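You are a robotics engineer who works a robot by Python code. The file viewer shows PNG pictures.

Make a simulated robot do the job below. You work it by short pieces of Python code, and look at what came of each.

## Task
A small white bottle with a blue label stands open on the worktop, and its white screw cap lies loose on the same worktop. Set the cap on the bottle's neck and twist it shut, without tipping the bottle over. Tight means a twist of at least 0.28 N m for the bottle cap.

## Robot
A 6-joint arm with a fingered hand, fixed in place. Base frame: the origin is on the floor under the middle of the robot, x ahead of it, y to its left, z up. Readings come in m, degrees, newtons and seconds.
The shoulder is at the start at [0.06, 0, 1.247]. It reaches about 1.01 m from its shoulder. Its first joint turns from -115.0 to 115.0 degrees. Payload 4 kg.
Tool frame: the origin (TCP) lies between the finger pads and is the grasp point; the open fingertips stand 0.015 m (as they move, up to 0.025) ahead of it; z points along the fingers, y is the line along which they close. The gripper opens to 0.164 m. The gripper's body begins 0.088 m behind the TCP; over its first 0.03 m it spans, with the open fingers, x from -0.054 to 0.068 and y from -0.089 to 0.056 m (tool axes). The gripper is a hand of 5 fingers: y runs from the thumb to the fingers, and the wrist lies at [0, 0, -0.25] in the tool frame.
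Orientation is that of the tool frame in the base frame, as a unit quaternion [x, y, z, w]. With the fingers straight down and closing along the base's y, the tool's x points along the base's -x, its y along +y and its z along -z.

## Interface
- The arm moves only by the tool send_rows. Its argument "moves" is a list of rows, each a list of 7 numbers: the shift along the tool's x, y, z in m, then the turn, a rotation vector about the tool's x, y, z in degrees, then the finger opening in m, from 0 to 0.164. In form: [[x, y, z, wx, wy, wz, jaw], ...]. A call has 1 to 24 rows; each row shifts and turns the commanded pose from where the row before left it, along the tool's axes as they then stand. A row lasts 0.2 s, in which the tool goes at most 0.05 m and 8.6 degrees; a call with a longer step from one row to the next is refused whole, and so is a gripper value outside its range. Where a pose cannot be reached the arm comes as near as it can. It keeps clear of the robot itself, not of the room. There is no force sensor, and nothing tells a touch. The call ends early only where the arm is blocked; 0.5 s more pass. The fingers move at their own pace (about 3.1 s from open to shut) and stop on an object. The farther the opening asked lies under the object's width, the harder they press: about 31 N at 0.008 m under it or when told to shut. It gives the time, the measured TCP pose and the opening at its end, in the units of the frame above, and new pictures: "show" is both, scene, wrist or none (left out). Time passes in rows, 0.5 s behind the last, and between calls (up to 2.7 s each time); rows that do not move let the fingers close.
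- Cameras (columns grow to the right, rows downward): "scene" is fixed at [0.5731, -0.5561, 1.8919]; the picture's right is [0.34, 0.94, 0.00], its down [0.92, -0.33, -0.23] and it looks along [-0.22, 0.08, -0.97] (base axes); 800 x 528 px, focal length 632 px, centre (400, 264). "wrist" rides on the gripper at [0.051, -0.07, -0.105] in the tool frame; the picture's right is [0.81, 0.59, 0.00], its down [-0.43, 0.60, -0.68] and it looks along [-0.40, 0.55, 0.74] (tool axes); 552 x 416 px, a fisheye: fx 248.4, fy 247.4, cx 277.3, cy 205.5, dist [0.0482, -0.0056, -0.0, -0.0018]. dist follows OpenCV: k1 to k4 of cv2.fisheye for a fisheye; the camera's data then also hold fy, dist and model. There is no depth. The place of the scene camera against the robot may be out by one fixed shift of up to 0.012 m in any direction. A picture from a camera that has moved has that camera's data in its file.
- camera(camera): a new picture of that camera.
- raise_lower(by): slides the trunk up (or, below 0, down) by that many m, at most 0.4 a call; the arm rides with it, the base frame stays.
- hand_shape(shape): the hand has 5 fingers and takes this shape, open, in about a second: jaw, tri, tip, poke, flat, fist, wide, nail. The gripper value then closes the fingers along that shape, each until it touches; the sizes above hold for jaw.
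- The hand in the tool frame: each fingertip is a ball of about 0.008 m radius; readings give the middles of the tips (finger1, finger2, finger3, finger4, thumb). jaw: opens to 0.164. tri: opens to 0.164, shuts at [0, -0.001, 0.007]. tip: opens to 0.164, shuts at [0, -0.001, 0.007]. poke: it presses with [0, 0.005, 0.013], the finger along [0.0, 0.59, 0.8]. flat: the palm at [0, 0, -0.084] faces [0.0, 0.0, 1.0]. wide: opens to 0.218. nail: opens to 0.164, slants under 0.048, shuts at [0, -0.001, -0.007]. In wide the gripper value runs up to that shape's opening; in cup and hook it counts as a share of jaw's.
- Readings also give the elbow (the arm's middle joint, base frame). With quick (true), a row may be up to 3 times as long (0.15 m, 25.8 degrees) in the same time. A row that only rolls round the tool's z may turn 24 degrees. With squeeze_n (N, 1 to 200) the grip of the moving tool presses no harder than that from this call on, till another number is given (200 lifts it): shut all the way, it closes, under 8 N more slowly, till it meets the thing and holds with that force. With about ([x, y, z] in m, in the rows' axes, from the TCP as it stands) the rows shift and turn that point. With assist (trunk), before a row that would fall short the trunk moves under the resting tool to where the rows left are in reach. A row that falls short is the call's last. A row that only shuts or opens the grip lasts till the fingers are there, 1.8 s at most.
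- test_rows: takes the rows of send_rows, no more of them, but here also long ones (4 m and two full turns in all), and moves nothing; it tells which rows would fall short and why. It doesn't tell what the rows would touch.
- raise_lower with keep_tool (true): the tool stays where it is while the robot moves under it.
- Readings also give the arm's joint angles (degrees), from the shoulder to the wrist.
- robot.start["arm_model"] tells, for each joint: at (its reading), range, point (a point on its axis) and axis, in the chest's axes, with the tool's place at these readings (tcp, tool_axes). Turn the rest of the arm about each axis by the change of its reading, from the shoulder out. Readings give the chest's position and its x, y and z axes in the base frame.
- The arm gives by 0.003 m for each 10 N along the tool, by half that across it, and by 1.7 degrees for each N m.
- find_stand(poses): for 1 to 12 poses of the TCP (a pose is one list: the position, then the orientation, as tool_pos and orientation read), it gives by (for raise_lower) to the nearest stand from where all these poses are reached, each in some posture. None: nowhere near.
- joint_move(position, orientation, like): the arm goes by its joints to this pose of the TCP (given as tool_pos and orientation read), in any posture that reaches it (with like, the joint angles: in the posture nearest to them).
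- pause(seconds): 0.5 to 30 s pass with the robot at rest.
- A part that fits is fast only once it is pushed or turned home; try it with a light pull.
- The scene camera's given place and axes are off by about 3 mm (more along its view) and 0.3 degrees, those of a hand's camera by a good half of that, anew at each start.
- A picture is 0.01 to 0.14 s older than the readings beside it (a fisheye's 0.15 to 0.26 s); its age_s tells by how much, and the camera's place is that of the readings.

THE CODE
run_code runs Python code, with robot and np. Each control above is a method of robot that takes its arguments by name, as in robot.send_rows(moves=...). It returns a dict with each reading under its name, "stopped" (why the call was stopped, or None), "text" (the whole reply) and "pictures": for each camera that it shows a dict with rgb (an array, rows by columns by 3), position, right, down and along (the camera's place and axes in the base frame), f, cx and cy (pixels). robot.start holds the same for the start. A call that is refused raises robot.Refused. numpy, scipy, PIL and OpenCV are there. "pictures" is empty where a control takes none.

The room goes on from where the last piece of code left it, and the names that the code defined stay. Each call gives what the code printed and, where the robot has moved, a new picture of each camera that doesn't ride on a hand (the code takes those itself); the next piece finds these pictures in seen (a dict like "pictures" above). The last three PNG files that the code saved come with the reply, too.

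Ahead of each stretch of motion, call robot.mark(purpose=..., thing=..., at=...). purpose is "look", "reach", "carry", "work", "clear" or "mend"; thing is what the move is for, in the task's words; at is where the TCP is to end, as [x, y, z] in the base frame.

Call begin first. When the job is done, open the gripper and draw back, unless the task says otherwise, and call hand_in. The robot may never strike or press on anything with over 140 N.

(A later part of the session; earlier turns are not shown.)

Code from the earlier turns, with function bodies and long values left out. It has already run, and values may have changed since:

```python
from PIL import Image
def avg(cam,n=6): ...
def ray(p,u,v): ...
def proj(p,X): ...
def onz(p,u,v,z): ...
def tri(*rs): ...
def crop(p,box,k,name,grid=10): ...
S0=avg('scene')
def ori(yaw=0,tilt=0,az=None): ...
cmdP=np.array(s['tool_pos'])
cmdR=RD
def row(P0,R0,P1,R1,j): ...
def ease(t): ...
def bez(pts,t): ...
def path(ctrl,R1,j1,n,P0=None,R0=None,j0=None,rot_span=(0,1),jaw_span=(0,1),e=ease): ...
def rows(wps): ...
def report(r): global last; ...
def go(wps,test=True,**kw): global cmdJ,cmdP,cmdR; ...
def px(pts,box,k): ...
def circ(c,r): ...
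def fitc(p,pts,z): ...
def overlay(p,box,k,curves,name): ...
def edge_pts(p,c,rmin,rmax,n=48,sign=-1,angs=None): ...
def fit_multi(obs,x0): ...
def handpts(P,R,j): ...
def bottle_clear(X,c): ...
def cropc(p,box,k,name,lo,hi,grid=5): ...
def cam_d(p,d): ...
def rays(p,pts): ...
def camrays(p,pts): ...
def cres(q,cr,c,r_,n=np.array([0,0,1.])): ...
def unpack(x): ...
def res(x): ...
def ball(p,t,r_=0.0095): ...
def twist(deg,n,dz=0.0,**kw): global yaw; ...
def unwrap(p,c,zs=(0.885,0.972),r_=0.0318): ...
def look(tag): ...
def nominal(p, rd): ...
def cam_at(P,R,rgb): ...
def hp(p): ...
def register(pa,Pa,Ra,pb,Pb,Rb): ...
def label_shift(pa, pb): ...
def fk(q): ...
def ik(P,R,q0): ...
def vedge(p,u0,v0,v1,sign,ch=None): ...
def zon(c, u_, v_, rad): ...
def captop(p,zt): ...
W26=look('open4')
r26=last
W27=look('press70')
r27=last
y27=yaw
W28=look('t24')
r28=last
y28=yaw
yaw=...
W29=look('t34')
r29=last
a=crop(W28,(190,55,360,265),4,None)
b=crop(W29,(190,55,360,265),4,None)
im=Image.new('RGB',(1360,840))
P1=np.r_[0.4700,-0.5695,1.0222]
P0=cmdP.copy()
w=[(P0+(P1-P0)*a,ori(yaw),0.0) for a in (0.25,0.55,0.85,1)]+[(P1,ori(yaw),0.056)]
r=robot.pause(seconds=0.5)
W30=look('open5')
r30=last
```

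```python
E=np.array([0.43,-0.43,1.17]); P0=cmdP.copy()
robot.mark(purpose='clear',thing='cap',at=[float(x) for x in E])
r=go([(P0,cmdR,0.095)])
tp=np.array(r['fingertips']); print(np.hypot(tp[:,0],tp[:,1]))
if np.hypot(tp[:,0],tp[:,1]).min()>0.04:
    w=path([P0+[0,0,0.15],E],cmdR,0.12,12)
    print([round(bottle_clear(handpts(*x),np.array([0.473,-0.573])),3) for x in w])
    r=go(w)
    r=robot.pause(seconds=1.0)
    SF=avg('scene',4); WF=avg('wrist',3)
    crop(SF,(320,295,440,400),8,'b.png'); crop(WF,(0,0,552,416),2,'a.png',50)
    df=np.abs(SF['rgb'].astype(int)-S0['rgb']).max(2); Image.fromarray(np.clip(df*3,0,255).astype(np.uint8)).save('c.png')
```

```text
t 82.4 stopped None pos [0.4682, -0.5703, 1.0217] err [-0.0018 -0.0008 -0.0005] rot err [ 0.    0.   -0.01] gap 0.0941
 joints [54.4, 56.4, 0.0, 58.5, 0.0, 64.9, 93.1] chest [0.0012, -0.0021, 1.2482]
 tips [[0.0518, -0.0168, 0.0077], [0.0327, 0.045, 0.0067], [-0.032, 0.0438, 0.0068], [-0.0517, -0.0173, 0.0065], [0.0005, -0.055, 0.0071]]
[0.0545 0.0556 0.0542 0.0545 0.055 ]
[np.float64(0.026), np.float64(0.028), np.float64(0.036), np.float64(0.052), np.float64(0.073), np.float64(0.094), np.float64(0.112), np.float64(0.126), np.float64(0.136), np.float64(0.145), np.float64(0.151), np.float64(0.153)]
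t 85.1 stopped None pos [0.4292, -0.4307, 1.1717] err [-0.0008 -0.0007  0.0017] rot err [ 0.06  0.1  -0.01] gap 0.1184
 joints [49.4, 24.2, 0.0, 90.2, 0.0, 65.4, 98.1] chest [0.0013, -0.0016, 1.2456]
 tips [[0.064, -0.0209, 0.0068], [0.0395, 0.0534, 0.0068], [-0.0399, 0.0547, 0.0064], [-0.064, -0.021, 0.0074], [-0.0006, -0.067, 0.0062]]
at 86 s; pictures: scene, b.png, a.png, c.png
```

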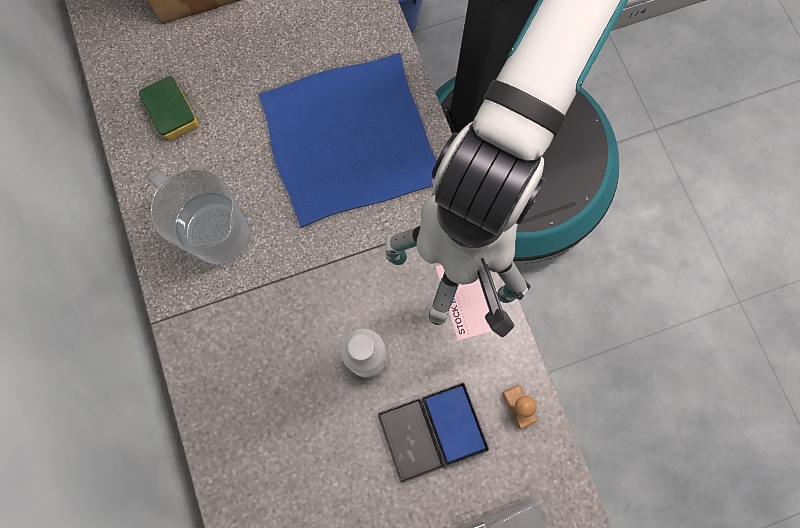

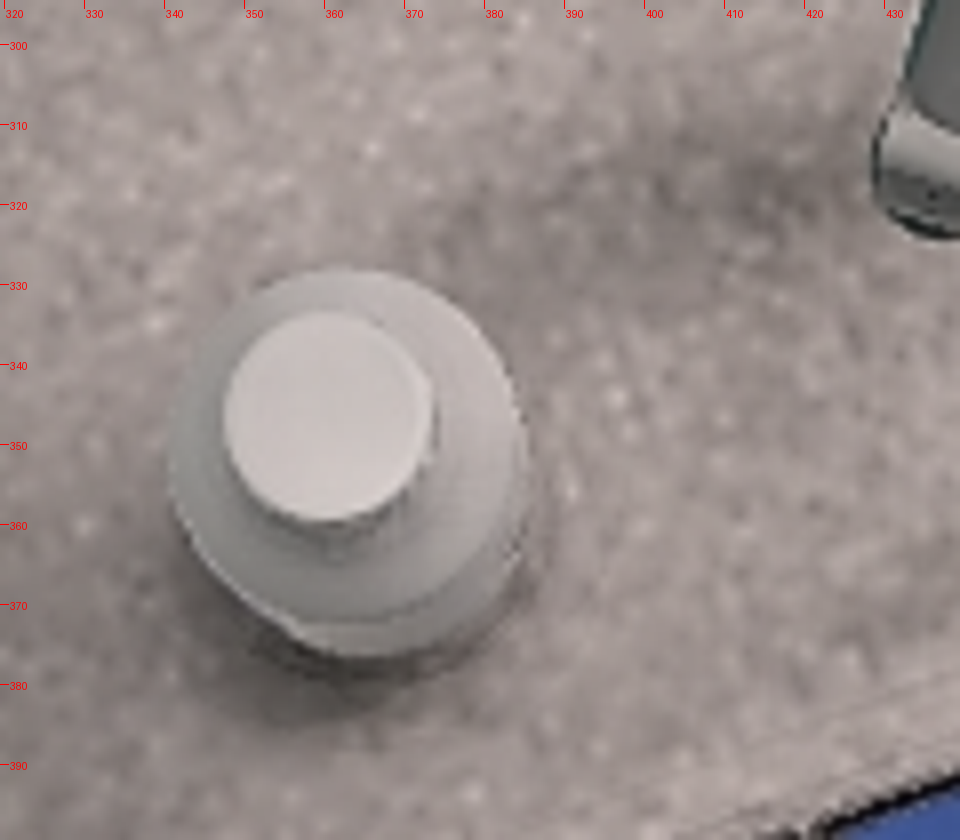

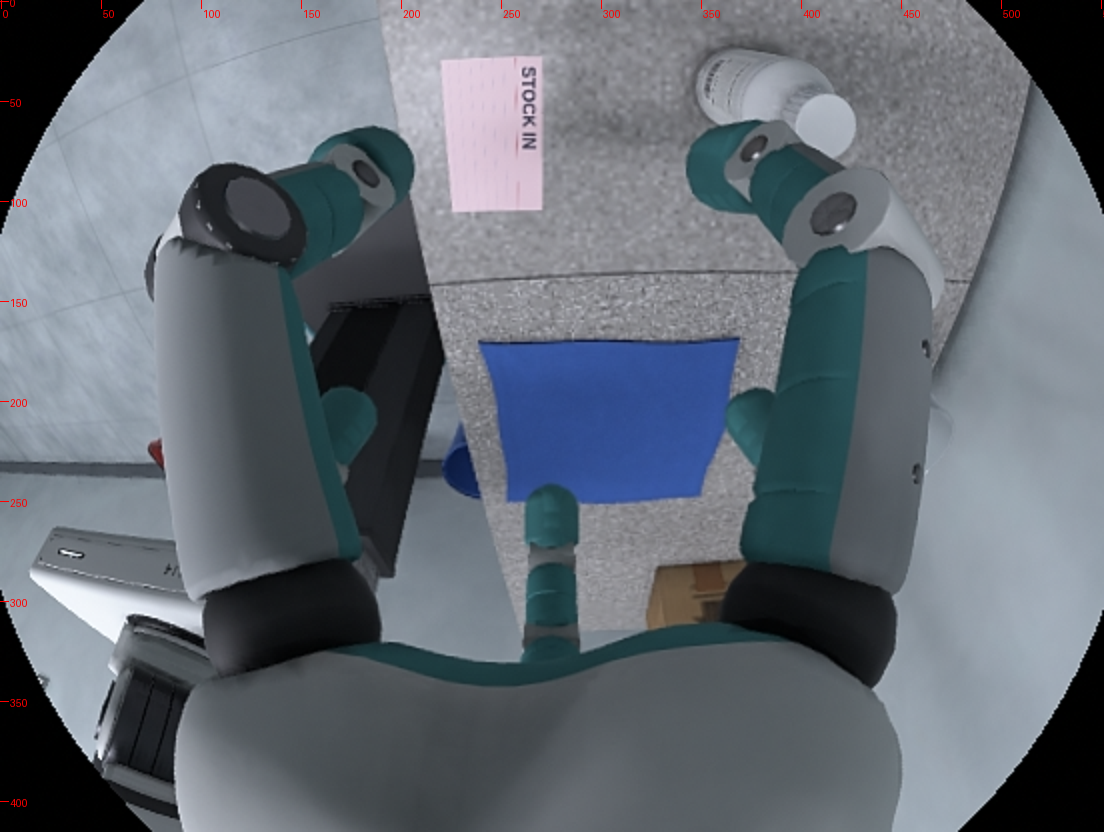

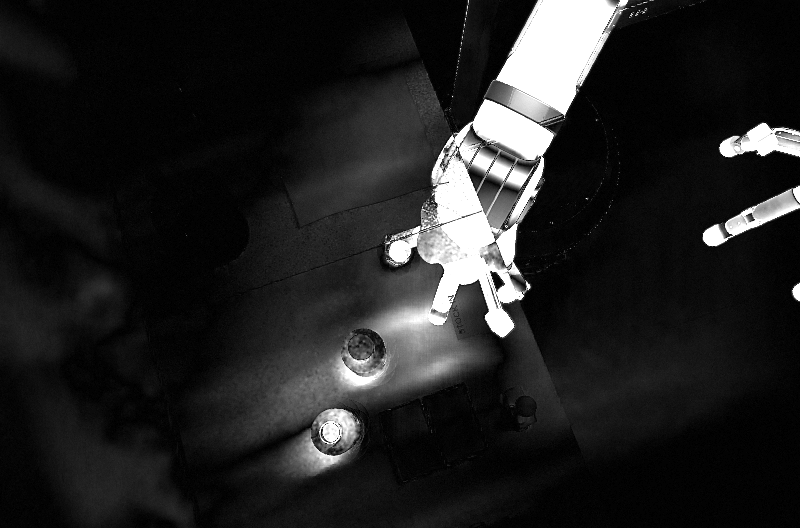

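Request:
hand_in()

```text
Handed in.
```

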